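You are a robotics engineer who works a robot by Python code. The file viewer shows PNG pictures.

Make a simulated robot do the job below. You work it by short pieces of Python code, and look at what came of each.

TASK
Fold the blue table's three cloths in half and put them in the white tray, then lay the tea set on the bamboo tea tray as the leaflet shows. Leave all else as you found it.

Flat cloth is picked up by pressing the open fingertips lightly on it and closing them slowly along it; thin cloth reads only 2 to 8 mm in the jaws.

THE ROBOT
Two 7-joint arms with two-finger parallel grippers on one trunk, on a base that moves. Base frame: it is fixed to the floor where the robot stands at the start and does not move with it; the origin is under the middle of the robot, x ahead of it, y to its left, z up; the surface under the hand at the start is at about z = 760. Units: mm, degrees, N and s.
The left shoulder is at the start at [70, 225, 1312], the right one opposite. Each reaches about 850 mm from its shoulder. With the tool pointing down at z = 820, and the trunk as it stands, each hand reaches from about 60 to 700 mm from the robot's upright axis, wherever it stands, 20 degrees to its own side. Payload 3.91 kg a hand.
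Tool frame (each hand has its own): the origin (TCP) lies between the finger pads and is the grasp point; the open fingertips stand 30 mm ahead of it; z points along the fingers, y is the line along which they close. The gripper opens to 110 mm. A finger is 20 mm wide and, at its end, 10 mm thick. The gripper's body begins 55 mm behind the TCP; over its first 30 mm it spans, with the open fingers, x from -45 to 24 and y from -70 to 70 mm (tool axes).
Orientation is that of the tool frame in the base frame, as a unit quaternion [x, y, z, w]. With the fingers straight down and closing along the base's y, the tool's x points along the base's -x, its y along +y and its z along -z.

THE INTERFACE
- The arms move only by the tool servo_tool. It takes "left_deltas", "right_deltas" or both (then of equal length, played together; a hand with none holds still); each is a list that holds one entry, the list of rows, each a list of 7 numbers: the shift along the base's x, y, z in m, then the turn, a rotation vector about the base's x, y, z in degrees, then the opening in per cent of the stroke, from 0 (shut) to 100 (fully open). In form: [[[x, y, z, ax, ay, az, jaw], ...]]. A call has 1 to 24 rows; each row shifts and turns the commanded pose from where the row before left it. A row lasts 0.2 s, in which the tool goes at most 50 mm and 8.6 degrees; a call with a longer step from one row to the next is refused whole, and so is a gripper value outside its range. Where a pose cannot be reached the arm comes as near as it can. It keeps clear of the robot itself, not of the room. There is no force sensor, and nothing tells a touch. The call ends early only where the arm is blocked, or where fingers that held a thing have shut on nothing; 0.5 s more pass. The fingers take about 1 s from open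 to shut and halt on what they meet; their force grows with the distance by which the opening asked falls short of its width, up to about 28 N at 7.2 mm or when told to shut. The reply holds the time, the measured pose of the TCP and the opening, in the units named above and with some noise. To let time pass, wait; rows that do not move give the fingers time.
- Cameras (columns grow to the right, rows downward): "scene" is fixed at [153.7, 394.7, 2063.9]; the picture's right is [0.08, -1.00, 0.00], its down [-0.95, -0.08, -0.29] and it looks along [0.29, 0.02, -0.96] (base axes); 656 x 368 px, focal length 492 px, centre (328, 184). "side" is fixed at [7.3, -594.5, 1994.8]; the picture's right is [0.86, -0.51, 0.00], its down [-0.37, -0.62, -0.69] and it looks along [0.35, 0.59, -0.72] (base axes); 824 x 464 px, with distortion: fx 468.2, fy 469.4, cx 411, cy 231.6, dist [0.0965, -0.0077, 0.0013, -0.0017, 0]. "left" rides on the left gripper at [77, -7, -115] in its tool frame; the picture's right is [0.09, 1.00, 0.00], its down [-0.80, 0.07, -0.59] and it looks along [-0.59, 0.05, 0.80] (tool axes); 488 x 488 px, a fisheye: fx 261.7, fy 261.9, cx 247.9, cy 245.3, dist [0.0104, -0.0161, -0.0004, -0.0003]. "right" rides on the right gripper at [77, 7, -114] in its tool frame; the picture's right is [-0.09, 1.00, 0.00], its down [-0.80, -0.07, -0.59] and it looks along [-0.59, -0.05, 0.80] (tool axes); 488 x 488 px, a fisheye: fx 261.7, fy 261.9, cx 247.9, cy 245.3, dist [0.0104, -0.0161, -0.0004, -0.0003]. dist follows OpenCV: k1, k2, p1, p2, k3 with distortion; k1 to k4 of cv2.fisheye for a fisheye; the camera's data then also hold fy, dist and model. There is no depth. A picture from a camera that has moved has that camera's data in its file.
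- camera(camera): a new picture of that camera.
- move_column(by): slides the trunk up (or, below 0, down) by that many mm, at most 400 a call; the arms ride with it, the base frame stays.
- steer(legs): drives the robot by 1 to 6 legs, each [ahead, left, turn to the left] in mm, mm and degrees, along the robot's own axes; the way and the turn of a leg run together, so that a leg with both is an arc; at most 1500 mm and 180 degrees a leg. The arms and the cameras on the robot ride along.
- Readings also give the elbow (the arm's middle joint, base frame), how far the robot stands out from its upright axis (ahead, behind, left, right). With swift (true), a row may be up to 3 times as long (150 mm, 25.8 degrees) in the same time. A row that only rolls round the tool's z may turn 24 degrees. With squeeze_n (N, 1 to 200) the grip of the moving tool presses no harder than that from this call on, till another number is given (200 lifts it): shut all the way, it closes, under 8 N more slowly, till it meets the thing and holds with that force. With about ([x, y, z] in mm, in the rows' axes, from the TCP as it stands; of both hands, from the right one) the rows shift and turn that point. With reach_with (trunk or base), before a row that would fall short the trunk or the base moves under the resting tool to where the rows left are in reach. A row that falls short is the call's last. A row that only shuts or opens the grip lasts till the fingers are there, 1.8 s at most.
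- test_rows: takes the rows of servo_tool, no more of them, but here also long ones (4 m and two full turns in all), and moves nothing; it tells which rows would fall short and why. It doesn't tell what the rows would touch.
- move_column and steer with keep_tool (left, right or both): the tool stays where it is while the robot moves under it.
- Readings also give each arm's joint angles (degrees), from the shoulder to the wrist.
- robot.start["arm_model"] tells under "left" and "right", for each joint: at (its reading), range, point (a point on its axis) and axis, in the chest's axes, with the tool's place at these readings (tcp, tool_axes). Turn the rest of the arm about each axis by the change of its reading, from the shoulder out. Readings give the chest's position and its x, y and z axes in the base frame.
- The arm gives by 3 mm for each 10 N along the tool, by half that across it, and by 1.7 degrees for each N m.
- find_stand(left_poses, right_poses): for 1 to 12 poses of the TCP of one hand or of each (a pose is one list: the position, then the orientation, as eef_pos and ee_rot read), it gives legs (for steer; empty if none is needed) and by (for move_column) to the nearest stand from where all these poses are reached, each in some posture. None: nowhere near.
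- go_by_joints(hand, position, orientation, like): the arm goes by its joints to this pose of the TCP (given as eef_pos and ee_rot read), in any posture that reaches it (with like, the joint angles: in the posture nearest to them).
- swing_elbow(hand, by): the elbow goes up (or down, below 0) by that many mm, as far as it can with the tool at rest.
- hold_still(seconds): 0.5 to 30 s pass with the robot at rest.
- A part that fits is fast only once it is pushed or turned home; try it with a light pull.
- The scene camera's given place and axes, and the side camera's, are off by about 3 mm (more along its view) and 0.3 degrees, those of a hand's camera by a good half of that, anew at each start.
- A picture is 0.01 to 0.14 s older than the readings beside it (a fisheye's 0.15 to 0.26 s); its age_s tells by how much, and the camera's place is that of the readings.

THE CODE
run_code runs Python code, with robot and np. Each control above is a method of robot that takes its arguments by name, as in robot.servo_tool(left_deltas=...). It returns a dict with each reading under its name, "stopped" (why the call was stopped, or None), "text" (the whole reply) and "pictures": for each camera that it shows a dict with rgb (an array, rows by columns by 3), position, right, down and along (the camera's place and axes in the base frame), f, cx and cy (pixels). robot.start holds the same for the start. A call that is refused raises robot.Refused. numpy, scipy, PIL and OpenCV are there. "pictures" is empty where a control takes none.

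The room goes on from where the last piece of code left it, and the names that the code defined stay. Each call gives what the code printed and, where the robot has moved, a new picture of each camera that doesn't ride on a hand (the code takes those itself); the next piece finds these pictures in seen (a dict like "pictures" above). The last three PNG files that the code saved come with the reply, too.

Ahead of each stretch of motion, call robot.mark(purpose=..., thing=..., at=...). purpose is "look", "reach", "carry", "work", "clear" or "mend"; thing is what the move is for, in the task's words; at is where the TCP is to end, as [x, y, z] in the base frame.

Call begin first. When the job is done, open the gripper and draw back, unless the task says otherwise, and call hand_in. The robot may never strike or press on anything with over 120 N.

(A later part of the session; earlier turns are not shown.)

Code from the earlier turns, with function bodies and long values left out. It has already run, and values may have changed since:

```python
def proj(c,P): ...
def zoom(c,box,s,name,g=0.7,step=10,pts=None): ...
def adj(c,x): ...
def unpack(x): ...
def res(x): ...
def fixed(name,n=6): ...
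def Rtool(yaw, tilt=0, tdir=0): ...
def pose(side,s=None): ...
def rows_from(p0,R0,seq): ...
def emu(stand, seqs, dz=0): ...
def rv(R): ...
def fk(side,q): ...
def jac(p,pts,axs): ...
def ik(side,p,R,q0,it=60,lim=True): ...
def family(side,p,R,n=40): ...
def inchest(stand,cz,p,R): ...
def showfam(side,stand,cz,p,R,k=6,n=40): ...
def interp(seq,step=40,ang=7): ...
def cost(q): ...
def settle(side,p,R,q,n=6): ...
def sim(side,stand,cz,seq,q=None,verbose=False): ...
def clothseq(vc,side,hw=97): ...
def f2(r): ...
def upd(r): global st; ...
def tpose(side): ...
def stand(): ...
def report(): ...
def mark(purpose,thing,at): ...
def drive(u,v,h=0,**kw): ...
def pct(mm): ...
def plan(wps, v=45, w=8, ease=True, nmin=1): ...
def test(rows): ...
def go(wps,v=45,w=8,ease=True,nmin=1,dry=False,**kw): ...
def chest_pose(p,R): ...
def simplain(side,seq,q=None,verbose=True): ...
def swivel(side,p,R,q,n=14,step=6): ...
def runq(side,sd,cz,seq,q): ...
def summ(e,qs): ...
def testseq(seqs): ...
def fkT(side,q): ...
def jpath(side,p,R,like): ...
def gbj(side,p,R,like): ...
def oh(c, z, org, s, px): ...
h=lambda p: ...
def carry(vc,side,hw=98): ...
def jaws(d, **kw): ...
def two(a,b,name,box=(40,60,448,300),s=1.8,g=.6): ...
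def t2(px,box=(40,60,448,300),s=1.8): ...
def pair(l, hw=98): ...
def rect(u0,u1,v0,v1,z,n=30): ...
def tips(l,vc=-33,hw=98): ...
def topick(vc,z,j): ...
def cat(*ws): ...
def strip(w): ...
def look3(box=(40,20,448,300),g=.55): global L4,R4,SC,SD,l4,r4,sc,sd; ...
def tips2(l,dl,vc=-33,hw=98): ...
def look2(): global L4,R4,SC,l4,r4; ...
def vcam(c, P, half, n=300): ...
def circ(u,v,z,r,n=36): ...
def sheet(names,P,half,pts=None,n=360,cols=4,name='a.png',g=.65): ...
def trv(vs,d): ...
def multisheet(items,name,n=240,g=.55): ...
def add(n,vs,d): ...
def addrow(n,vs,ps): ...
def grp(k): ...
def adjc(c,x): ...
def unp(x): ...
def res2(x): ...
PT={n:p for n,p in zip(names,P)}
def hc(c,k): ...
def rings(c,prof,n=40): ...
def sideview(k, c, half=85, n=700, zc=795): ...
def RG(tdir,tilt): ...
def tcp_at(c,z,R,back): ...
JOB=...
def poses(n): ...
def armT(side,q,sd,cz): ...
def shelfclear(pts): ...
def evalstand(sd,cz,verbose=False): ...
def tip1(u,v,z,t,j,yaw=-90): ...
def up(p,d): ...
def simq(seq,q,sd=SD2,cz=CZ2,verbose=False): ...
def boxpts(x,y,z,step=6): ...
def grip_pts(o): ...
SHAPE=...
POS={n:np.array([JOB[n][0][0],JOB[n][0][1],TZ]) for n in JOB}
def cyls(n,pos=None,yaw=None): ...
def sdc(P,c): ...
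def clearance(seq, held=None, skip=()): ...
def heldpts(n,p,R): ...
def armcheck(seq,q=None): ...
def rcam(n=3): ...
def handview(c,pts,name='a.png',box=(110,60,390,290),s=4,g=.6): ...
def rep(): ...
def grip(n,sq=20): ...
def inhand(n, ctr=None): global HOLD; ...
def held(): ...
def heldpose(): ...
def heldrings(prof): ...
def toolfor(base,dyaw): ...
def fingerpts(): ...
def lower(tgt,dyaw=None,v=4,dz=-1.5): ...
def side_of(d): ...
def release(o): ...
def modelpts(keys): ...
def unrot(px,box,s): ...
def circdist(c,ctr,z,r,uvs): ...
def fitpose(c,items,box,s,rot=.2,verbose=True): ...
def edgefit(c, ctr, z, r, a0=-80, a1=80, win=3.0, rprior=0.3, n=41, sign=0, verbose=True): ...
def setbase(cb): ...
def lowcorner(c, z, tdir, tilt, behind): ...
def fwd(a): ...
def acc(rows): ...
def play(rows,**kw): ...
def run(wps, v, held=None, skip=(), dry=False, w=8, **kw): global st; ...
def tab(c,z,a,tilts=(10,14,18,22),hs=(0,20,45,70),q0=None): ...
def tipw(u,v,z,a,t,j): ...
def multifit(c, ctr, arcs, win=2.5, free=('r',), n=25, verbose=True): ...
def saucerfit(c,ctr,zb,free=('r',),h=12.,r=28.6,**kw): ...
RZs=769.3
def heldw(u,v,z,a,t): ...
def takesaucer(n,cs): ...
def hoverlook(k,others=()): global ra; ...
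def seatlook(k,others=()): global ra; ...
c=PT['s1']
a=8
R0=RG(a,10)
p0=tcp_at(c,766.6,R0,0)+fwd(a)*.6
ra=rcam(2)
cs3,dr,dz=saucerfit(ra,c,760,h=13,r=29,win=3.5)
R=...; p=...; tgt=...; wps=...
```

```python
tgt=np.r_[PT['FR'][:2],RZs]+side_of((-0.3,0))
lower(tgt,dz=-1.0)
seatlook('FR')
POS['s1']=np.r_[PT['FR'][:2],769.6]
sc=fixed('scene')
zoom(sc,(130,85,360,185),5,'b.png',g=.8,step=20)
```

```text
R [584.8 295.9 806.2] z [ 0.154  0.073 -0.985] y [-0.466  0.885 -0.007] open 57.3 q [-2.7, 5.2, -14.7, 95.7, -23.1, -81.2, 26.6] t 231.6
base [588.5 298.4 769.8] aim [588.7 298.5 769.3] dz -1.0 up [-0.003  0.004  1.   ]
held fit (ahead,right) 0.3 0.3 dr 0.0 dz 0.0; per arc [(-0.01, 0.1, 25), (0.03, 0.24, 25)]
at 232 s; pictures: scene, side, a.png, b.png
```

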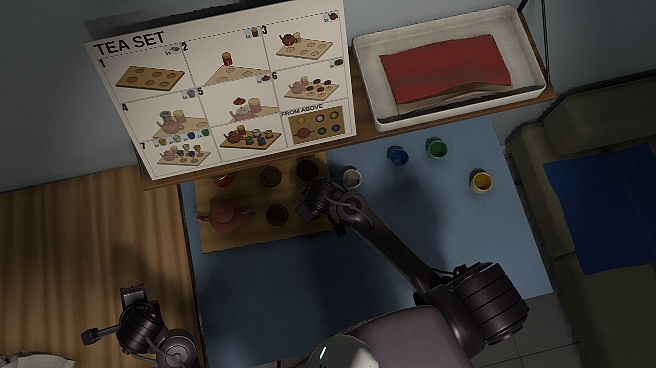

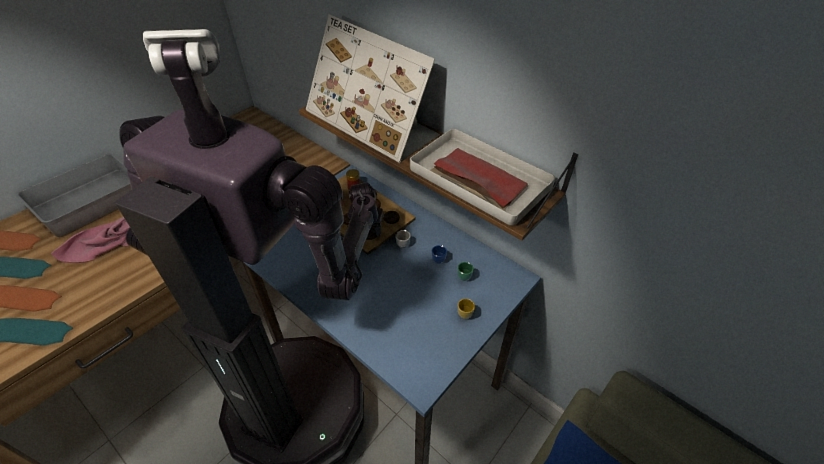

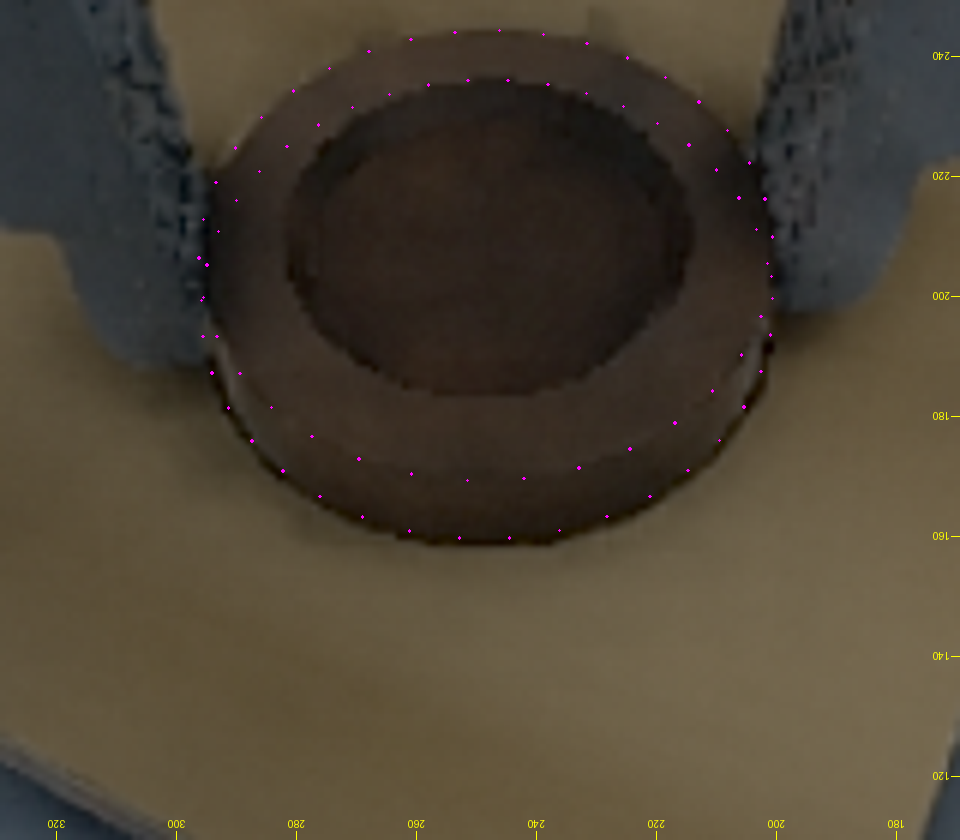

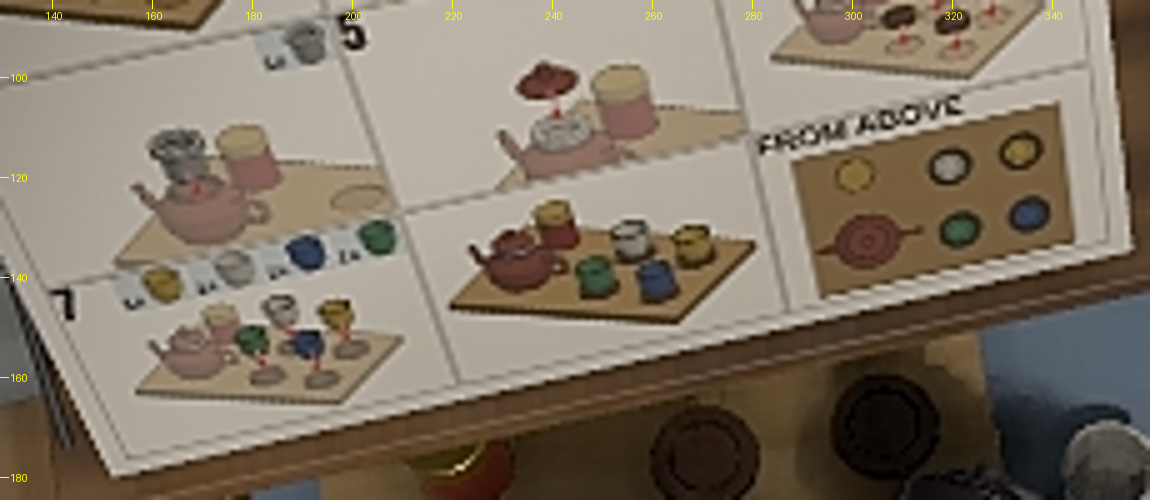

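```python
def cupw(u,v,z,a,t,j,back=10):
    R=RG(a,t); return (tcp_at((u,v),z,R,back),R,j)
p,R=tpose('right'); c=PT['white']
for a in (10,0):
    R0=RG(a,25); p0=tcp_at(c,792,R0,10); f=fwd(a)
    wps=[(up(p,18),R,68),cupw(584,245,826,18,17,70),cupw(c[0]-f[0]*30,c[1]-f[1]*30+3,818,a+1,24,72),(p0-R0[:,2]*12,R0,72),(p0,R0,70)]
    print(a,end=' '); run(wps,[18,40,40,24,12],dry=True,skip=('s1',))
```

```text
10 9 rows; every row is in reach ; shelf 60 min [-18   4 -15  95 -24 -85  26] max [ -2  16  -4 112 -14 -63  33] {'g:table': 14.9, 'g:tray': 1.9, 'g:white': 8.8}
0 10 rows; every row is in reach ; shelf 60 min [-16   4 -15  95 -24 -85  26] max [ -2  21 -10 112  -5 -66  42] {'g:table': 14.9, 'g:tray': 1.9, 'g:white': 9.0}
at 232 s; pictures: scene, side
```

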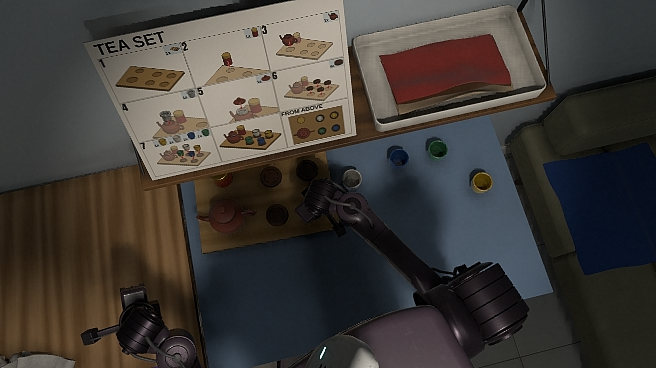

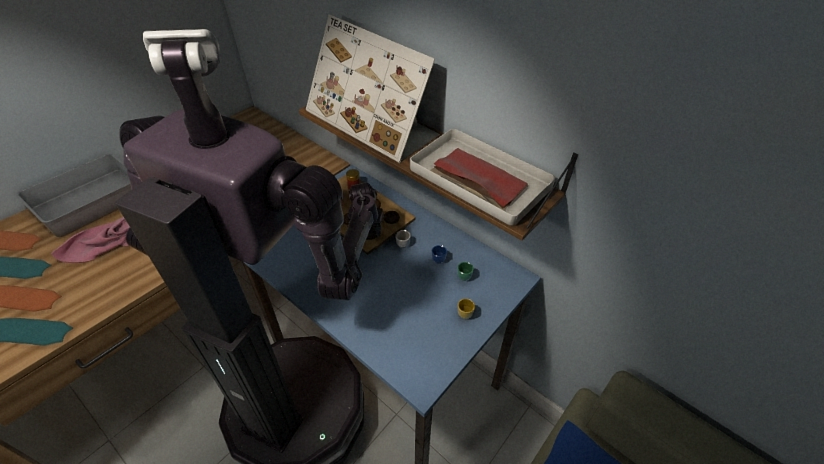

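```python
a=12; R0=RG(a,25); p0=tcp_at(c,792,R0,10); f=fwd(a)
wps=[(up(p,18),R,68),cupw(584,245,826,19,17,70),cupw(c[0]-f[0]*30,c[1]-f[1]*30+3,818,a+1,24,72),(p0-R0[:,2]*12,R0,72),(p0,R0,70)]
mark('clear','saucer',up(p,18)); release(68)
mark('reach','white cup',p0)
run(wps,[18,40,40,24,12],skip=('s1',)); rep()
ra=rcam(3)
handview(ra,np.vstack([rings(c,[(26,806),(17,760)]),fingerpts()]),'a.png',box=(150,110,350,300),s=5)
handview(ra,None,'b.png',box=(150,110,350,300),s=5)
```

```text
9 rows; every row is in reach ; shelf 60 min [-18   4 -15  95 -24 -85  26] max [ -2  15  -2 112 -16 -63  31] {'g:table': 14.5, 'g:tray': 1.5, 'g:white': 8.8}
R [630.1 180.6 810. ] z [ 0.415  0.08  -0.906] y [-0.207  0.978 -0.008] open 69.2 q [-13.1, 16.1, -5.4, 103.0, -15.7, -62.6, 31.6] t 235.3
at 235 s; pictures: scene, side, a.png, b.png
```

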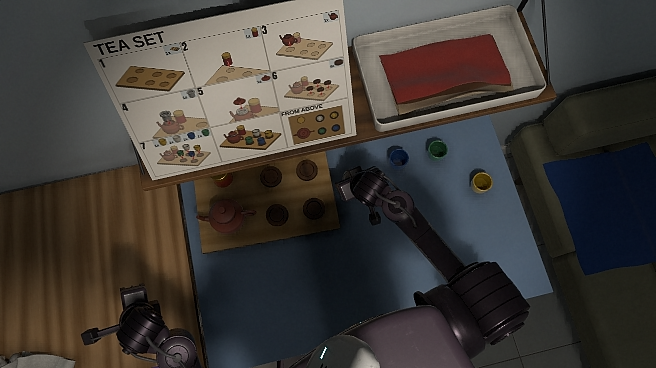

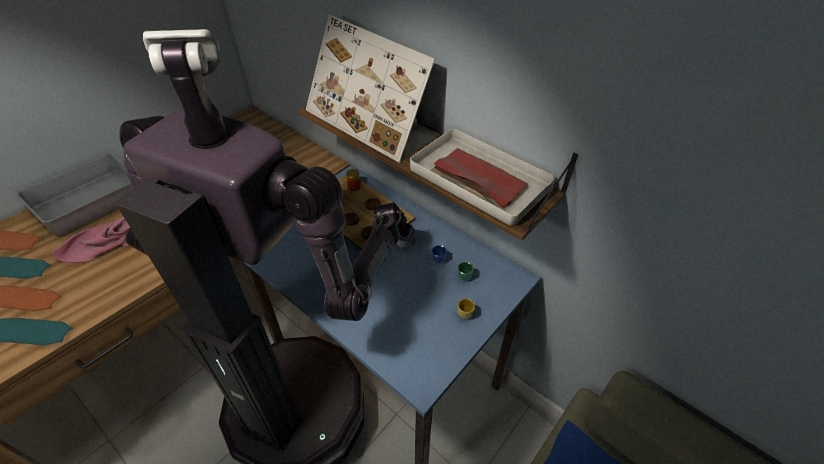

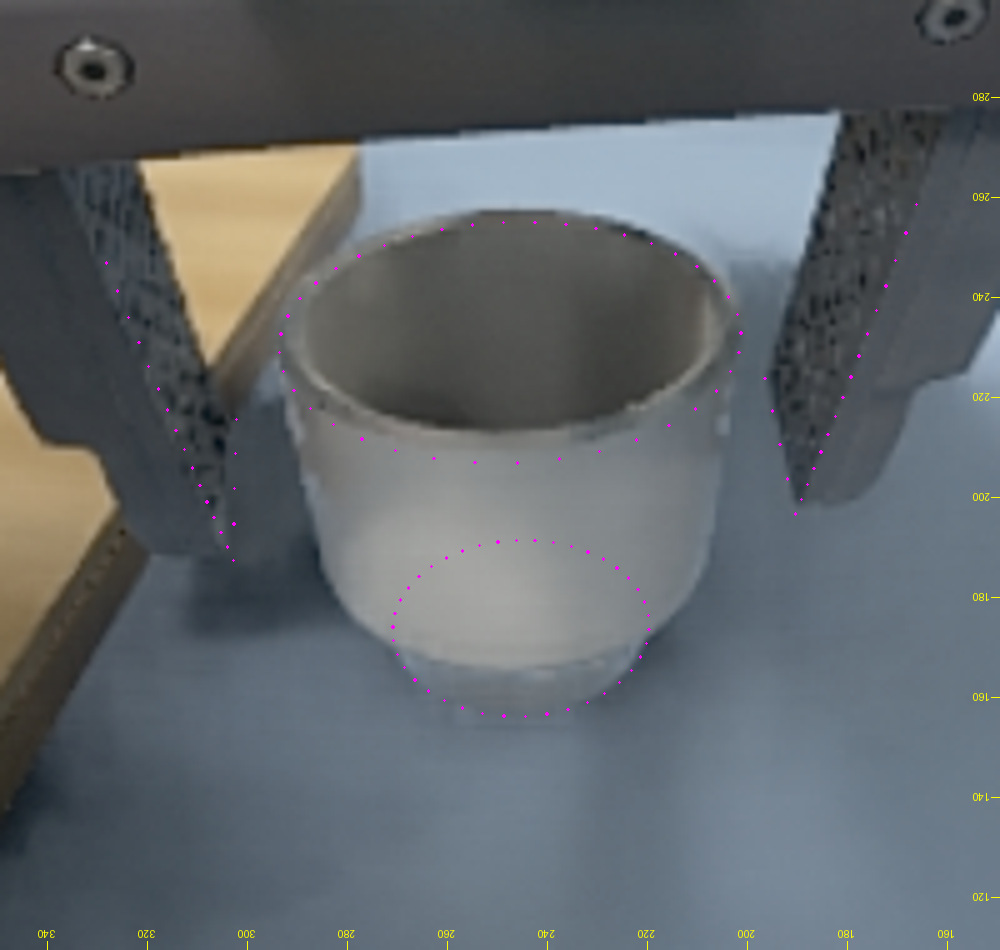

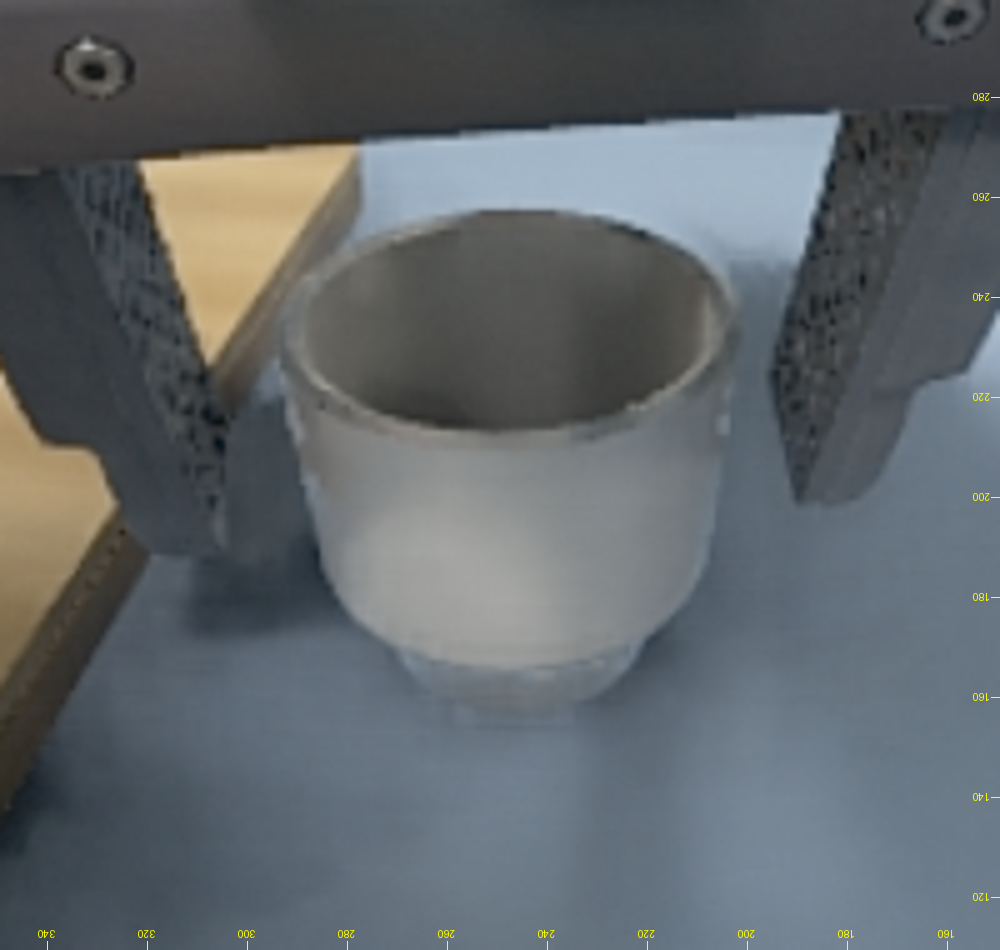

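```python
for s in ('white','yellow','green','blue'): SHAPE[s]=[(17,0,7),(22,7,13),(26,13,48)]
grip('white',16); rb=rcam(4); inhand('white')
b=heldpose()[0]
for h in (47,48,49):
    print(h,end=' '); c4,dr,dz=multifit(rb,b,[(25.5,760+h,130,230,0),(22.6,760+h,-50,50,1),(16.5,760,-45,45,0)],win=2.5,free=())
handview(rb,np.vstack([heldrings([(25.5,48),(22.6,48),(16.5,0)])]),'a.png',box=(170,130,330,280),s=6.5)
```

```text
R [629.8 181.1 810.1] z [ 0.409  0.085 -0.908] y [-0.21   0.978 -0.003] open 51.1 q [-12.9, 15.5, -4.8, 102.8, -16.5, -62.9, 31.6] t 237.4
in hand [12.8  0.1 49.2]
47 fit (ahead,right) -0.2 0.2 dr 0.0 dz 0.0; per arc [(1.37, 1.48, 18), (0.12, 0.67, 23), (0.27, 0.51, 25)]
48 fit (ahead,right) -0.8 0.1 dr 0.0 dz 0.0; per arc [(0.23, 0.36, 21), (0.89, 0.89, 25), (-0.21, 0.31, 25)]
49 fit (ahead,right) -1.0 0.3 dr -0.0 dz -0.0; per arc [(-1.35, 1.37, 14), (0.67, 0.67, 9), (-0.34, 0.34, 25)]
at 237 s; pictures: scene, side, a.png
```

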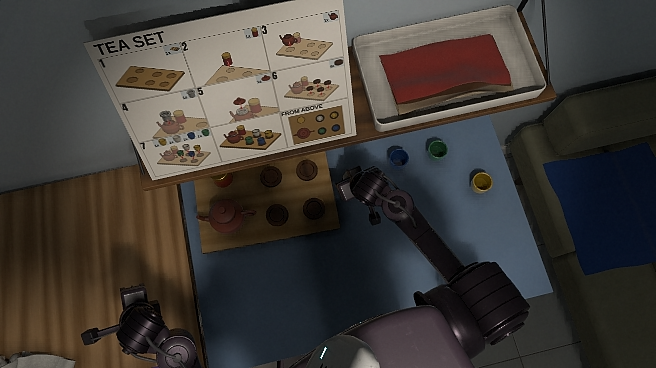

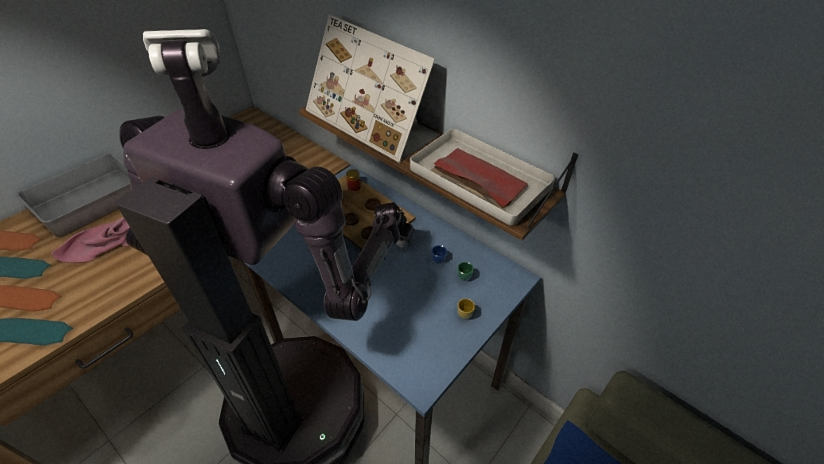

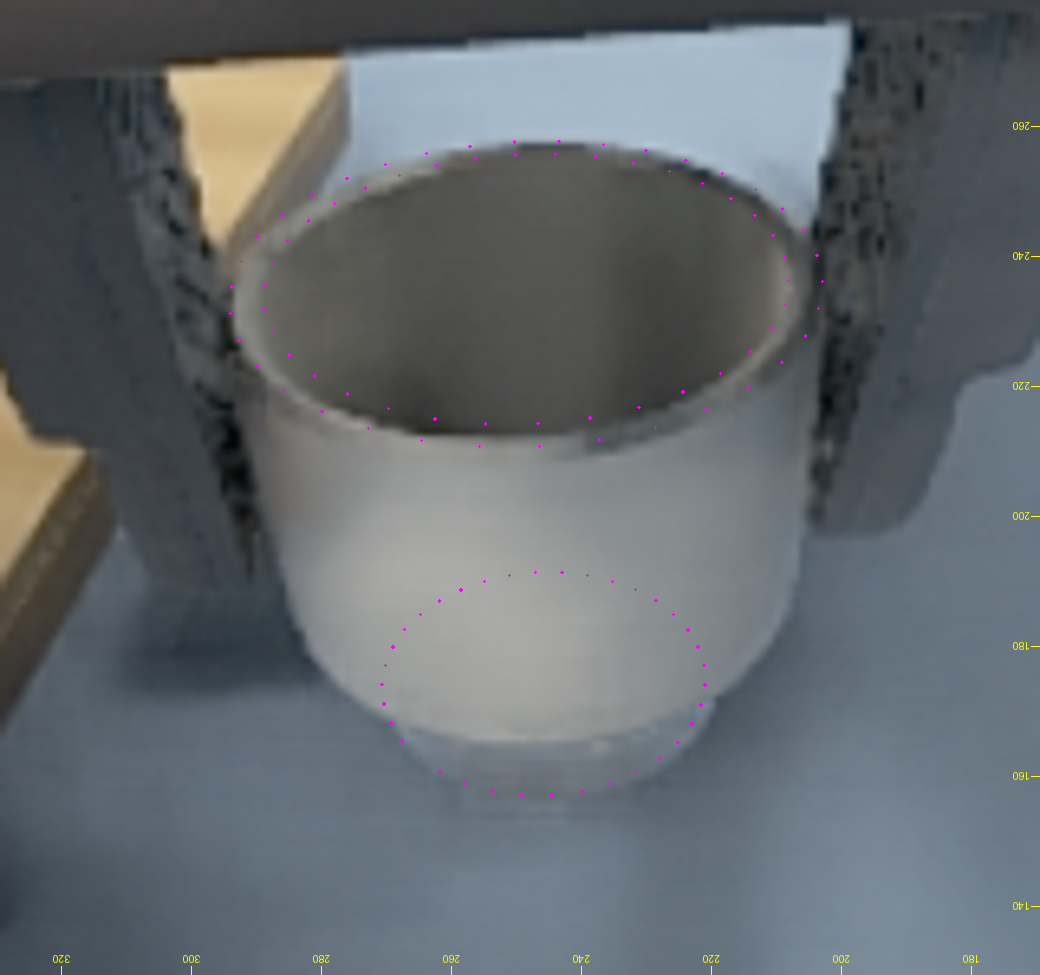

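```python
setbase(heldpose()[0]+side_of((-0.5,0)))
CZ=778.0; ST=782.6
p,R=tpose('right'); tgt=np.r_[PT['BL'][:2],CZ]
wps=[(up(p,26),R,0),heldw(650,228,805,17,25),heldw(690,355,804,31,25),heldw(tgt[0]-.5,tgt[1]-1,790,35,25)]
mark('carry','white cup',heldw(tgt[0],tgt[1],CZ,35,25)[0])
def cuplook(k,sn):
    global ra
    ra=rcam(4); b=heldpose()[0]; print('base',b.round(1))
    print('cup',end=' '); cb,dr,dz=multifit(ra,b,[(16.5,b[2],-60,60,0)],win=2,free=())
    print(k,end=' '); ct,dr,dz=multifit(ra,PT[k],[(30.3,773,-70,70,1)],win=3,n=45,free=())
    print('saucer',end=' '); cs,dr,dz=multifit(ra,PT[k],[(29,ST,-70,70,0),(20.7,ST,-70,70,0)],win=2.5,free=())
    handview(ra,np.vstack([heldrings([(25.5,48),(16.5,0)]),rings(PT[k],[(29,ST),(20.7,ST)])]),'a.png',box=(170,110,330,270),s=6)
    handview(ra,None,'b.png',box=(190,120,300,210),s=9)
    return cb,cs
if run(wps,[20,36,46,18],held=held()):
    rep(); cb,cs=cuplook('BL','s4')
```

```text
10 rows; every row is in reach ; shelf 27 min [-13   4 -23  77 -21 -71  25] max [ 18  16  -3 107 -16 -63  32] {'g:table': 18.5, 'h:table': 0.0, 'h:s4': 7.3, 'h:s3': 21.7, 'h:tray': 16.9}
R [696.  388.8 840.2] z [ 0.346  0.236 -0.908] y [-0.573  0.82  -0.006] open 51.1 q [16.8, 3.9, -22.5, 78.2, -19.8, -66.0, 23.9] t 240.3
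base [703.  393.5 790.1]
cup fit (ahead,right) -0.6 0.6 dr 0.0 dz 0.0; per arc [(-0.03, 0.11, 25)]
BL fit (ahead,right) -0.1 1.2 dr 0.0 dz 0.0; per arc [(0.05, 0.11, 45)]
saucer fit (ahead,right) -0.5 1.0 dr 0.0 dz 0.0; per arc [(0.29, 0.31, 25), (-0.38, 0.38, 25)]
at 240 s; pictures: scene, side, a.png, b.png
```

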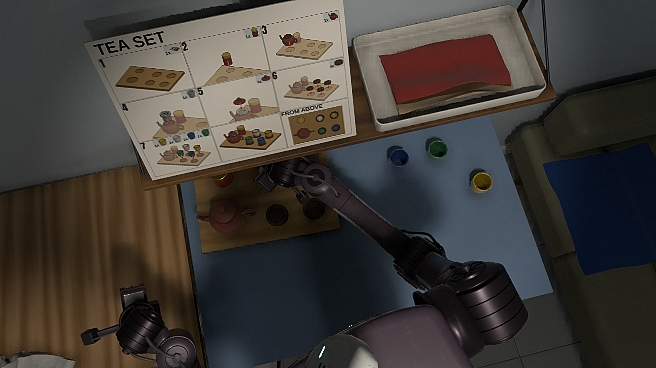

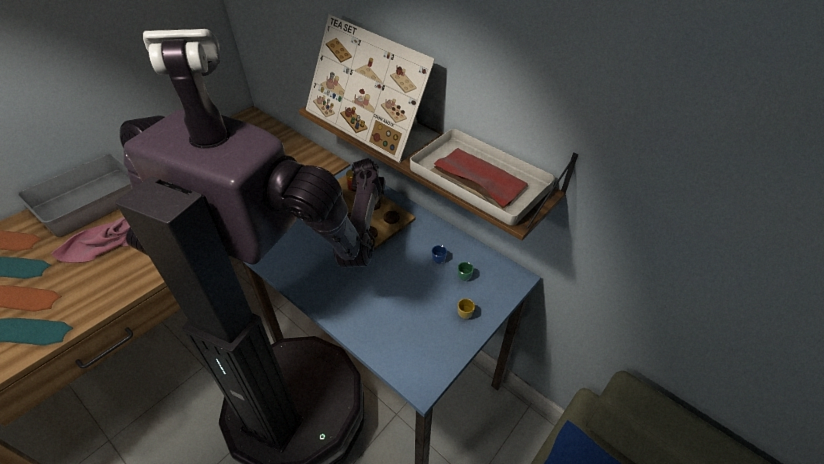

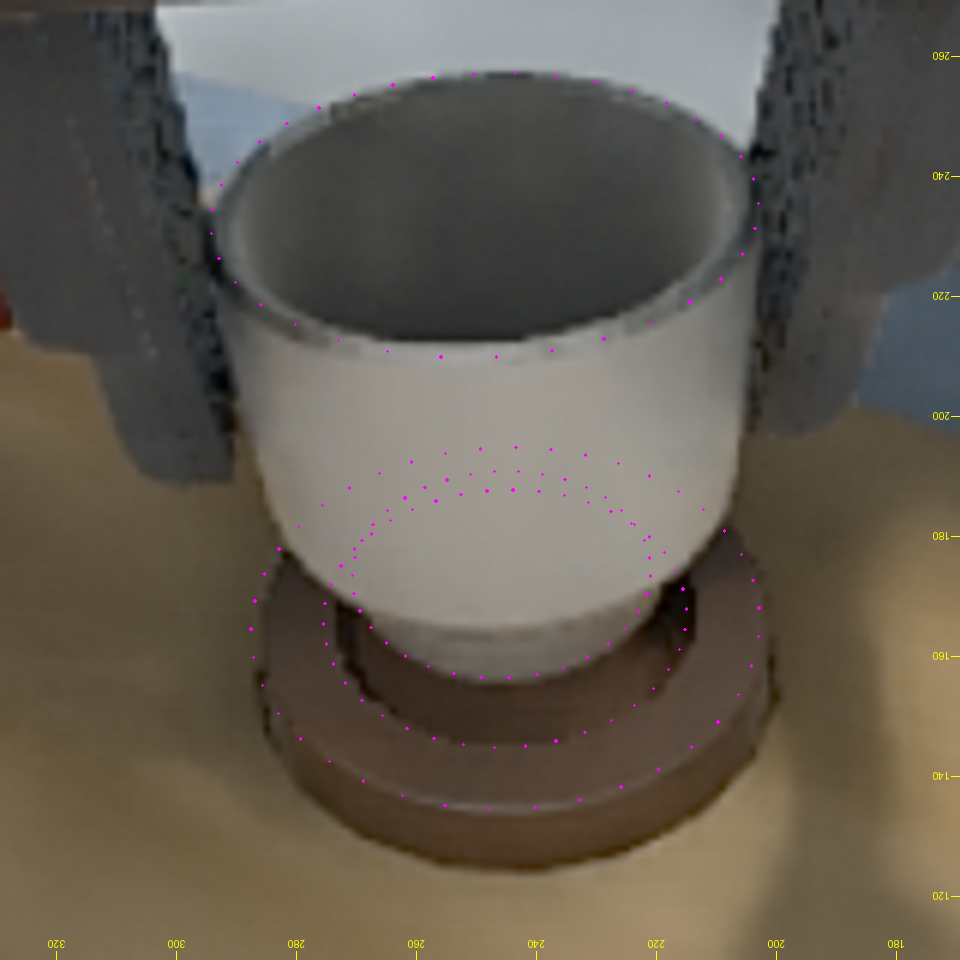

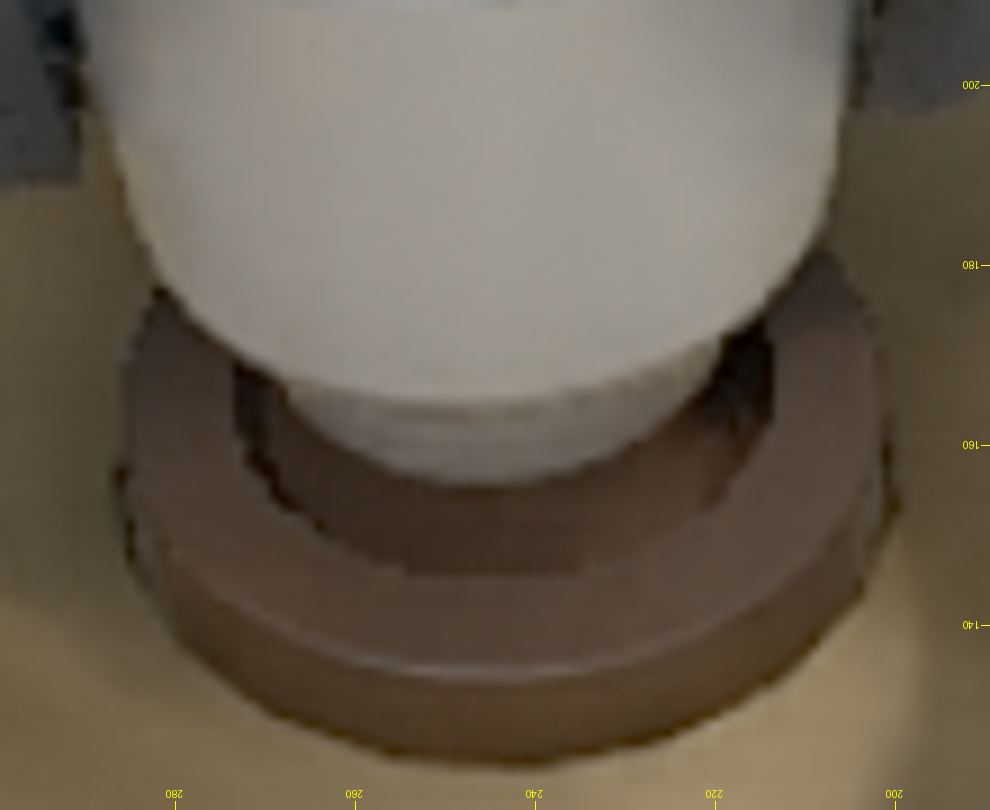

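```python
tgt=np.r_[PT['BL'][:2],CZ]+side_of((-0.2,0.2))
lower(tgt,dz=-1.3)
ra=rcam(4)
handview(ra,np.vstack([heldrings([(25.5,48),(16.5,0)]),rings(PT['BL'],[(29,ST),(20.7,ST)])]),'a.png',box=(170,110,330,270),s=6)
```

```text
R [697.3 388.2 830.6] z [ 0.347  0.239 -0.907] y [-0.572  0.82  -0.003] open 51.1 q [17.1, 4.1, -23.2, 76.2, -19.0, -64.0, 23.6] t 241.5
base [704.4 393.1 780.5] aim [703.9 393.6 778. ] dz -1.3 up [-0.003 -0.003  1.   ]
at 241 s; pictures: scene, side, a.png
```

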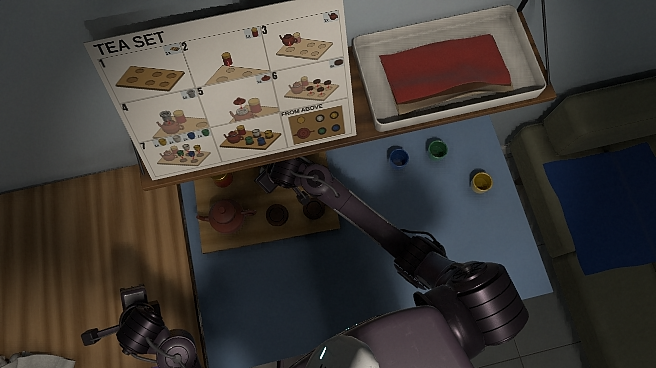

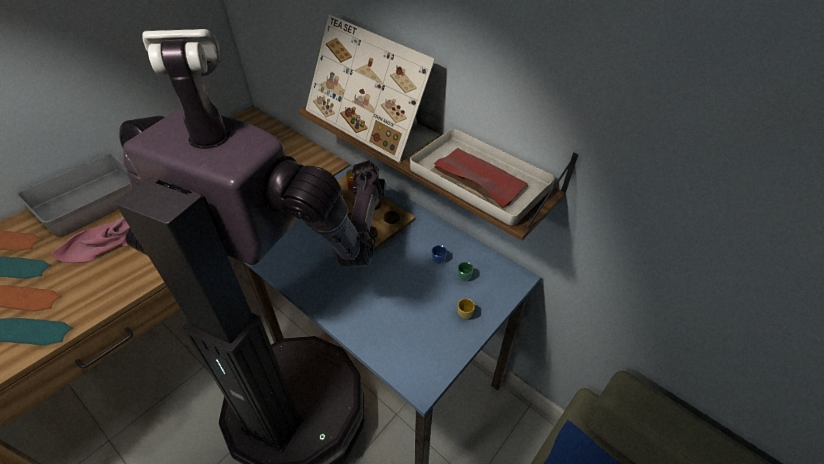

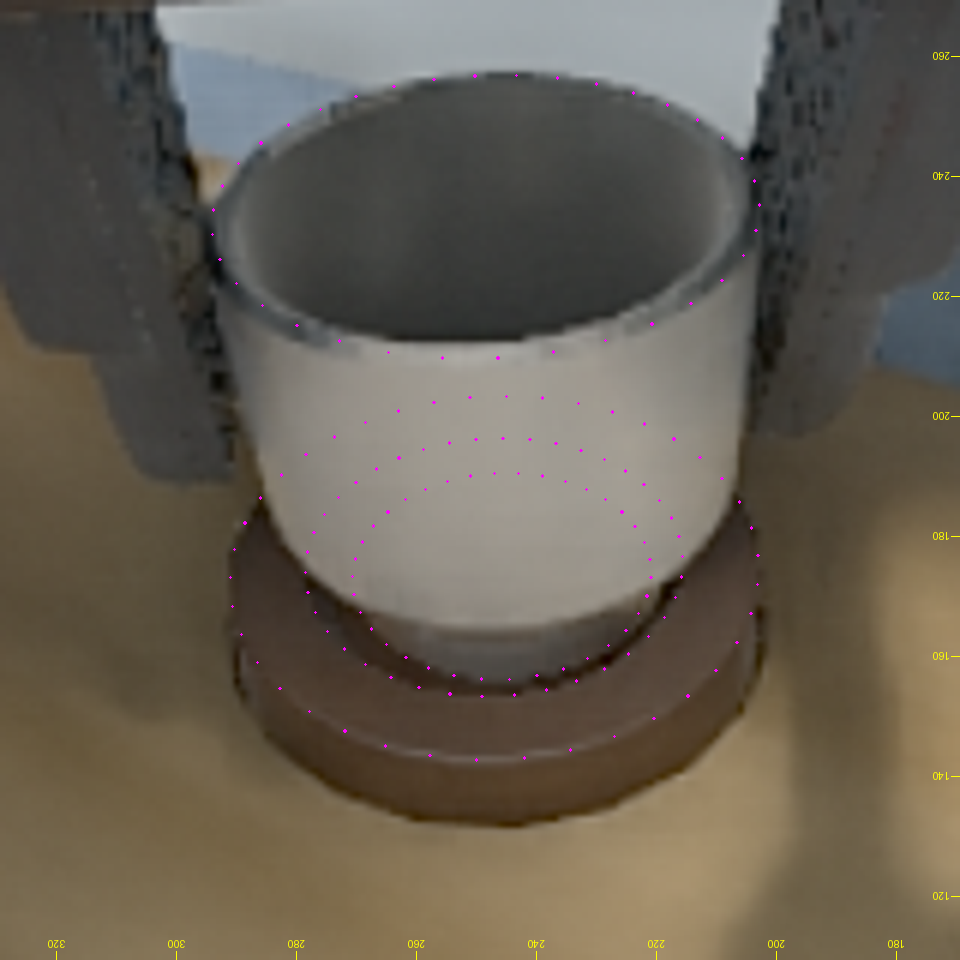

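```python
uv=proj(ra,np.array([np.r_[PT[k][:2],ST] for k in ('FL','BR','FR')])); print(uv.round())
for k,(u,v) in zip(('FL','BR'),uv):
    cs,dr,dz=multifit(ra,PT[k],[(29,ST,110,250,0),(20.6,ST,0,350,0)],win=1.5,free=(),n=30)
    bx=(int(u-60),max(0,int(v-55)),int(u+60),max(0,int(v-55))+110)
    handview(ra,rings(cs,[(20.6,ST),(18,ST-3)],24),k+'.png',box=bx,s=8,g=.5)
print('cup',end=' '); b=heldpose()[0]; multifit(ra,b,[(17,b[2],-50,50,-1)],win=2,free=())
print('saucer',end=' '); multifit(ra,b,[(29,ST,-70,70,0),(20.6,ST,-70,70,1)],win=2.5,free=())
handview(ra,None,'b.png',box=(190,120,300,210),s=9)
```

```text
[[375.  51.]
 [ 97. 123.]
 [181. -67.]]
fit (ahead,right) 0.3 -0.8 dr 0.0 dz 0.0; per arc [(-0.04, 0.08, 30), (0.07, 0.08, 30)]
fit (ahead,right) 0.2 0.7 dr 0.0 dz 0.0; per arc [(-0.04, 0.12, 30), (0.13, 0.15, 29)]
cup fit (ahead,right) 0.4 0.5 dr -0.0 dz -0.0; per arc [(-0.07, 0.15, 25)]
saucer fit (ahead,right) -0.2 -0.9 dr -0.0 dz 0.0; per arc [(0.3, 0.3, 22), (-0.26, 0.26, 25)]
at 241 s; pictures: FL.png, BR.png, b.png
```

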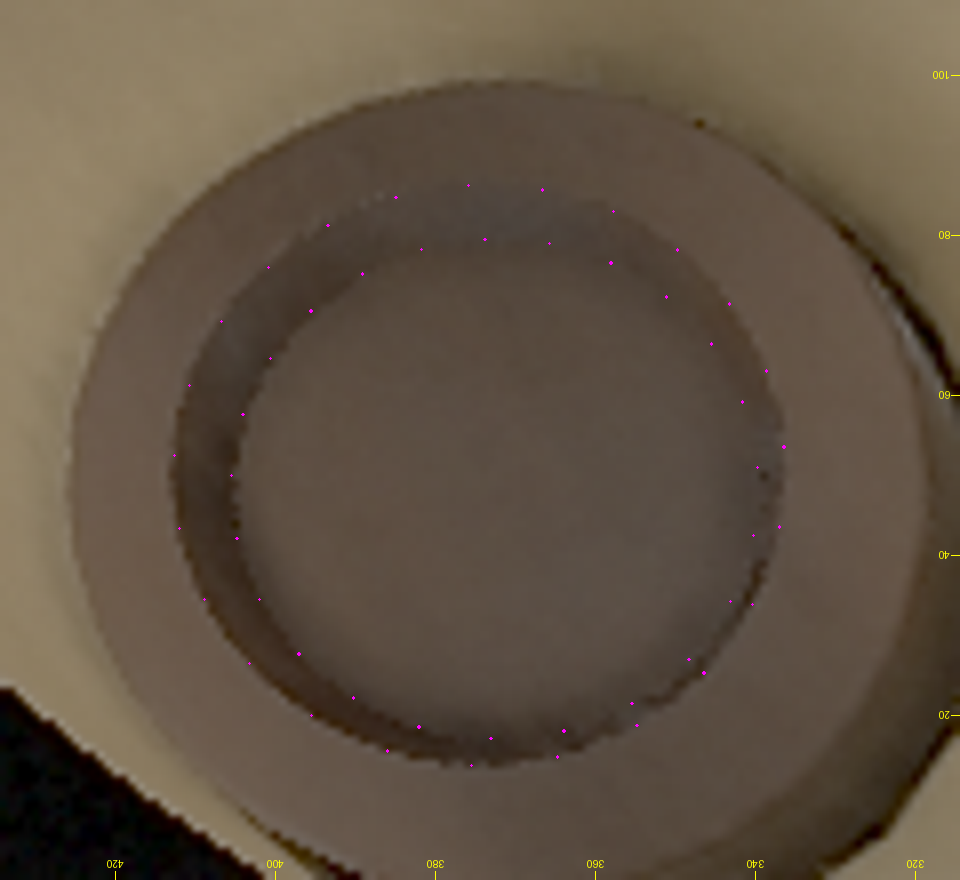

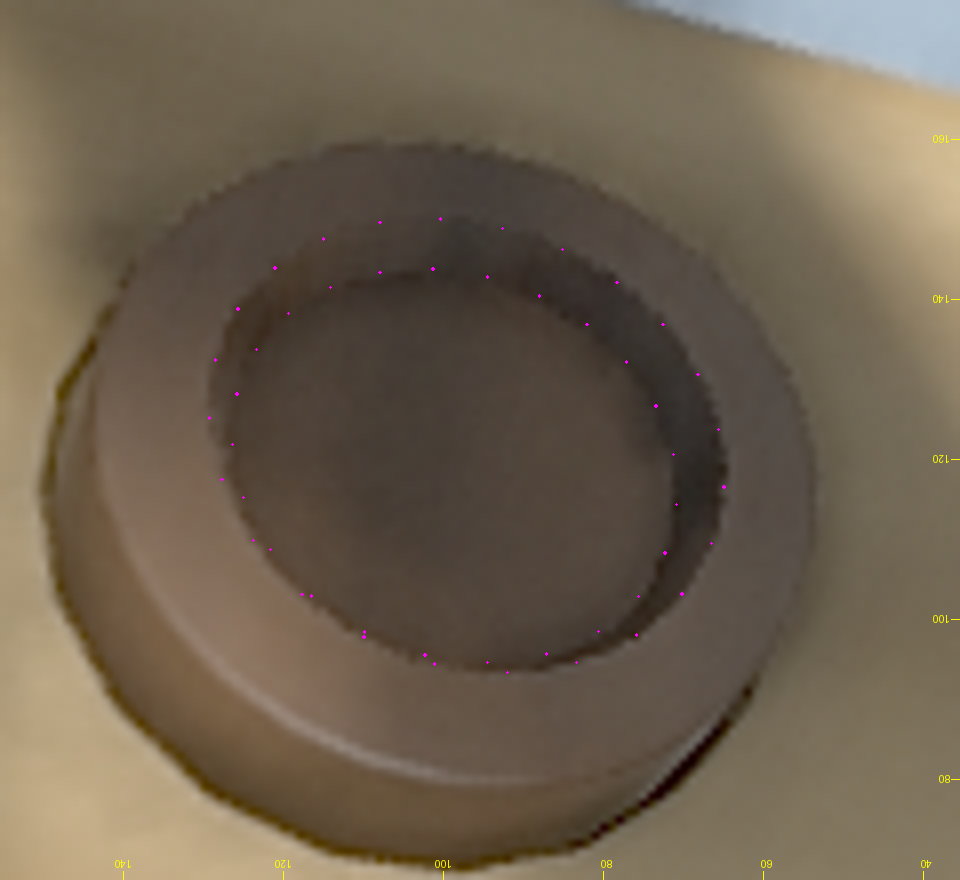

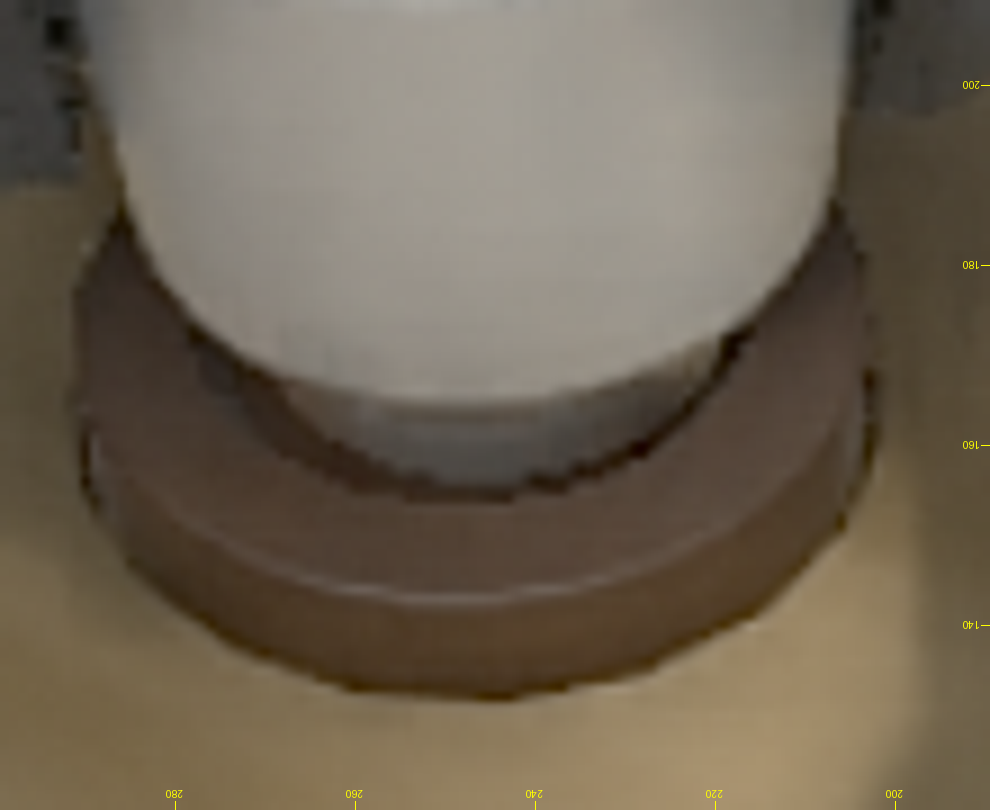

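```python
CZ=779.5
b,Ro=heldpose(); yaw=np.degrees(np.arctan2(Ro[1,0],Ro[0,0]))
tgt=np.r_[b[:2],CZ]+side_of((-0.3,-1.3))
p1,R1=toolfor(up(tgt,-1.2),yaw)
mark('work','white cup',p1)
run([(p1,R1,0)],4); rep(); print(heldpose()[0].round(1))
ra=rcam(4)
print('cup',end=' '); b=heldpose()[0]; multifit(ra,b,[(17,b[2],-50,50,-1)],win=2,free=())
print('saucer',end=' '); multifit(ra,b,[(29,ST,-70,70,0),(20.6,ST,-70,70,1)],win=2.5,free=())
handview(ra,None,'b.png',box=(190,120,300,210),s=9)
```

```text
2 rows; every row is in reach ; shelf 50 min [ 18   4 -24  75 -19 -64  23] max [ 18   4 -24  75 -18 -63  24] {'g:s4': 13.5}
R [697.2 389.1 830.6] z [ 0.348  0.237 -0.907] y [-0.572  0.821 -0.004] open 51.1 q [17.2, 4.1, -23.4, 76.3, -18.8, -64.2, 23.6] t 241.9
[704.3 393.9 780.5]
cup fit (ahead,right) 0.2 0.4 dr -0.0 dz -0.0; per arc [(-0.06, 0.12, 25)]
saucer fit (ahead,right) -0.4 -1.0 dr 0.0 dz 0.0; per arc [(0.28, 0.28, 23), (-0.3, 0.3, 25)]
at 242 s; pictures: scene, side, b.png
```

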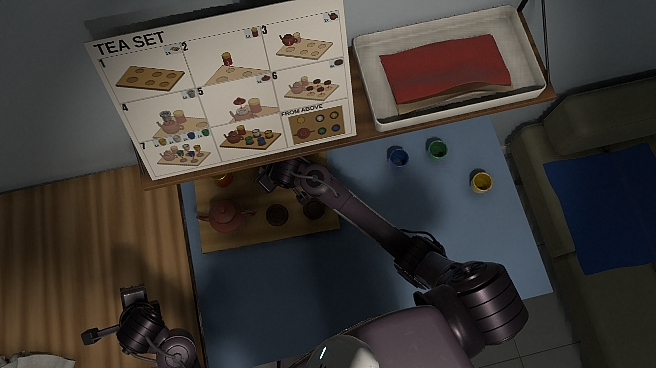

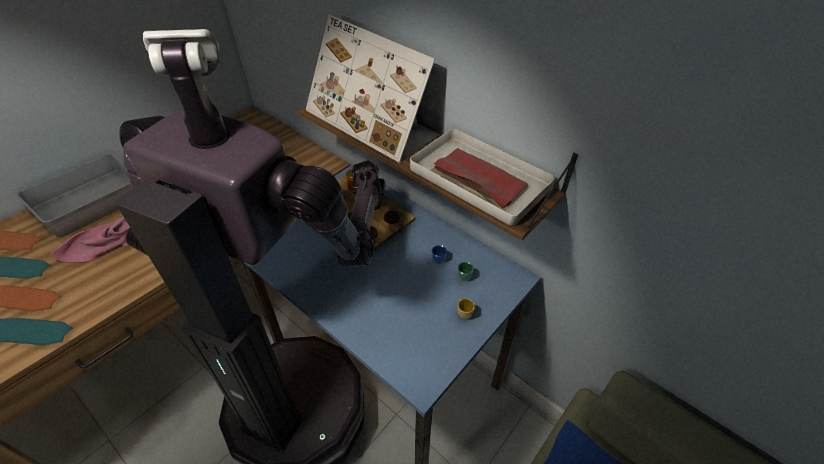

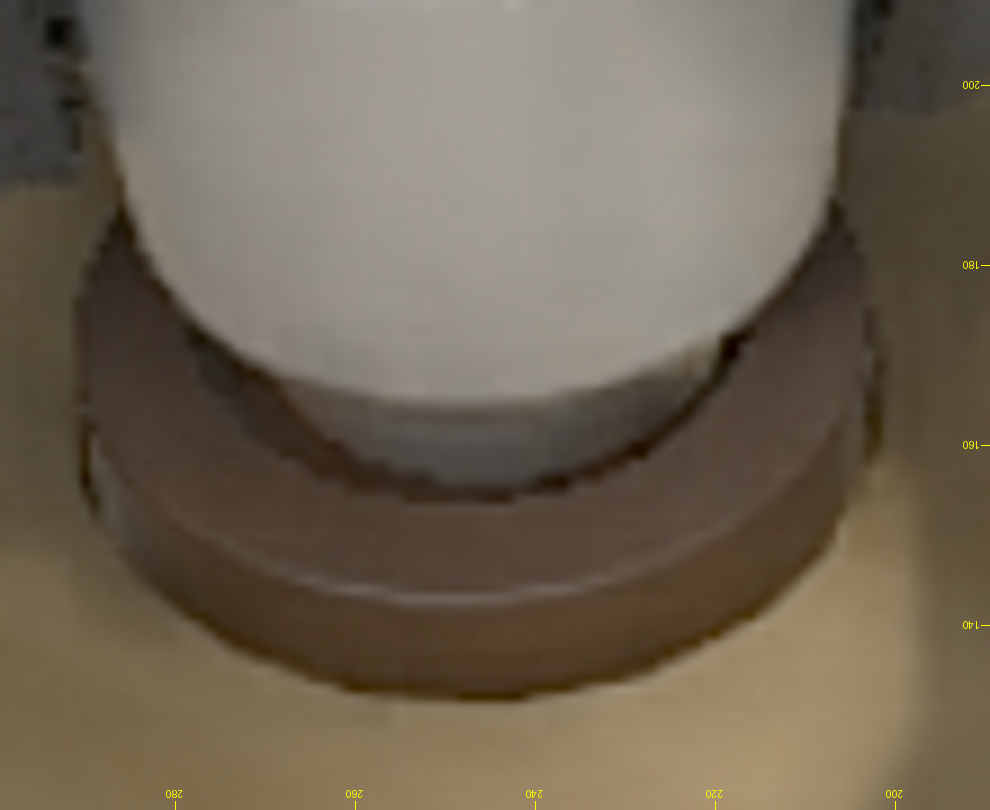

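```python
p,R=tpose('right'); b=heldpose()[0].copy(); pre=ra
mark('clear','white cup',up(p,40)-fwd(35)*25); release(66); rep()
ra=rcam(4)
for c_,nm in ((pre,'before'),(ra,'after')):
    print(nm)
    multifit(c_,b,[(17,780.5,-50,50,-1)],win=2,free=())
    multifit(c_,b,[(25.5,828.3,140,220,0),(23.2,828.3,-50,50,1)],win=2.5,free=())
    multifit(c_,b,[(29,ST,-70,70,0),(20.6,ST,-70,70,1)],win=2.5,free=())
handview(ra,np.vstack([rings(b,[(25.5,828.3),(17,780.5)])]),'a.png',box=(170,110,330,270),s=6)
```

```text
R [695.9 390.  828. ] z [ 0.345  0.229 -0.91 ] y [-0.571  0.821 -0.01 ] open 66.0 q [17.3, 4.2, -24.1, 76.0, -18.3, -64.4, 23.7] t 242.9
before
fit (ahead,right) 0.2 0.5 dr -0.0 dz -0.0; per arc [(-0.04, 0.14, 25)]
fit (ahead,right) -0.1 -0.3 dr 0.0 dz 0.0; per arc [(0.36, 0.51, 25), (0.27, 0.44, 25)]
fit (ahead,right) -0.4 -1.0 dr 0.0 dz 0.0; per arc [(0.28, 0.28, 23), (-0.3, 0.3, 25)]
after
fit (ahead,right) 0.4 0.7 dr -0.0 dz -0.0; per arc [(-0.04, 0.13, 25)]
fit (ahead,right) 0.3 0.9 dr 0.0 dz 0.0; per arc [(0.54, 0.54, 18), (0.27, 0.27, 25)]
fit (ahead,right) -0.1 -0.4 dr -0.0 dz 0.0; per arc [(0.42, 0.42, 23), (-0.33, 0.33, 25)]
at 243 s; pictures: scene, side, a.png
```

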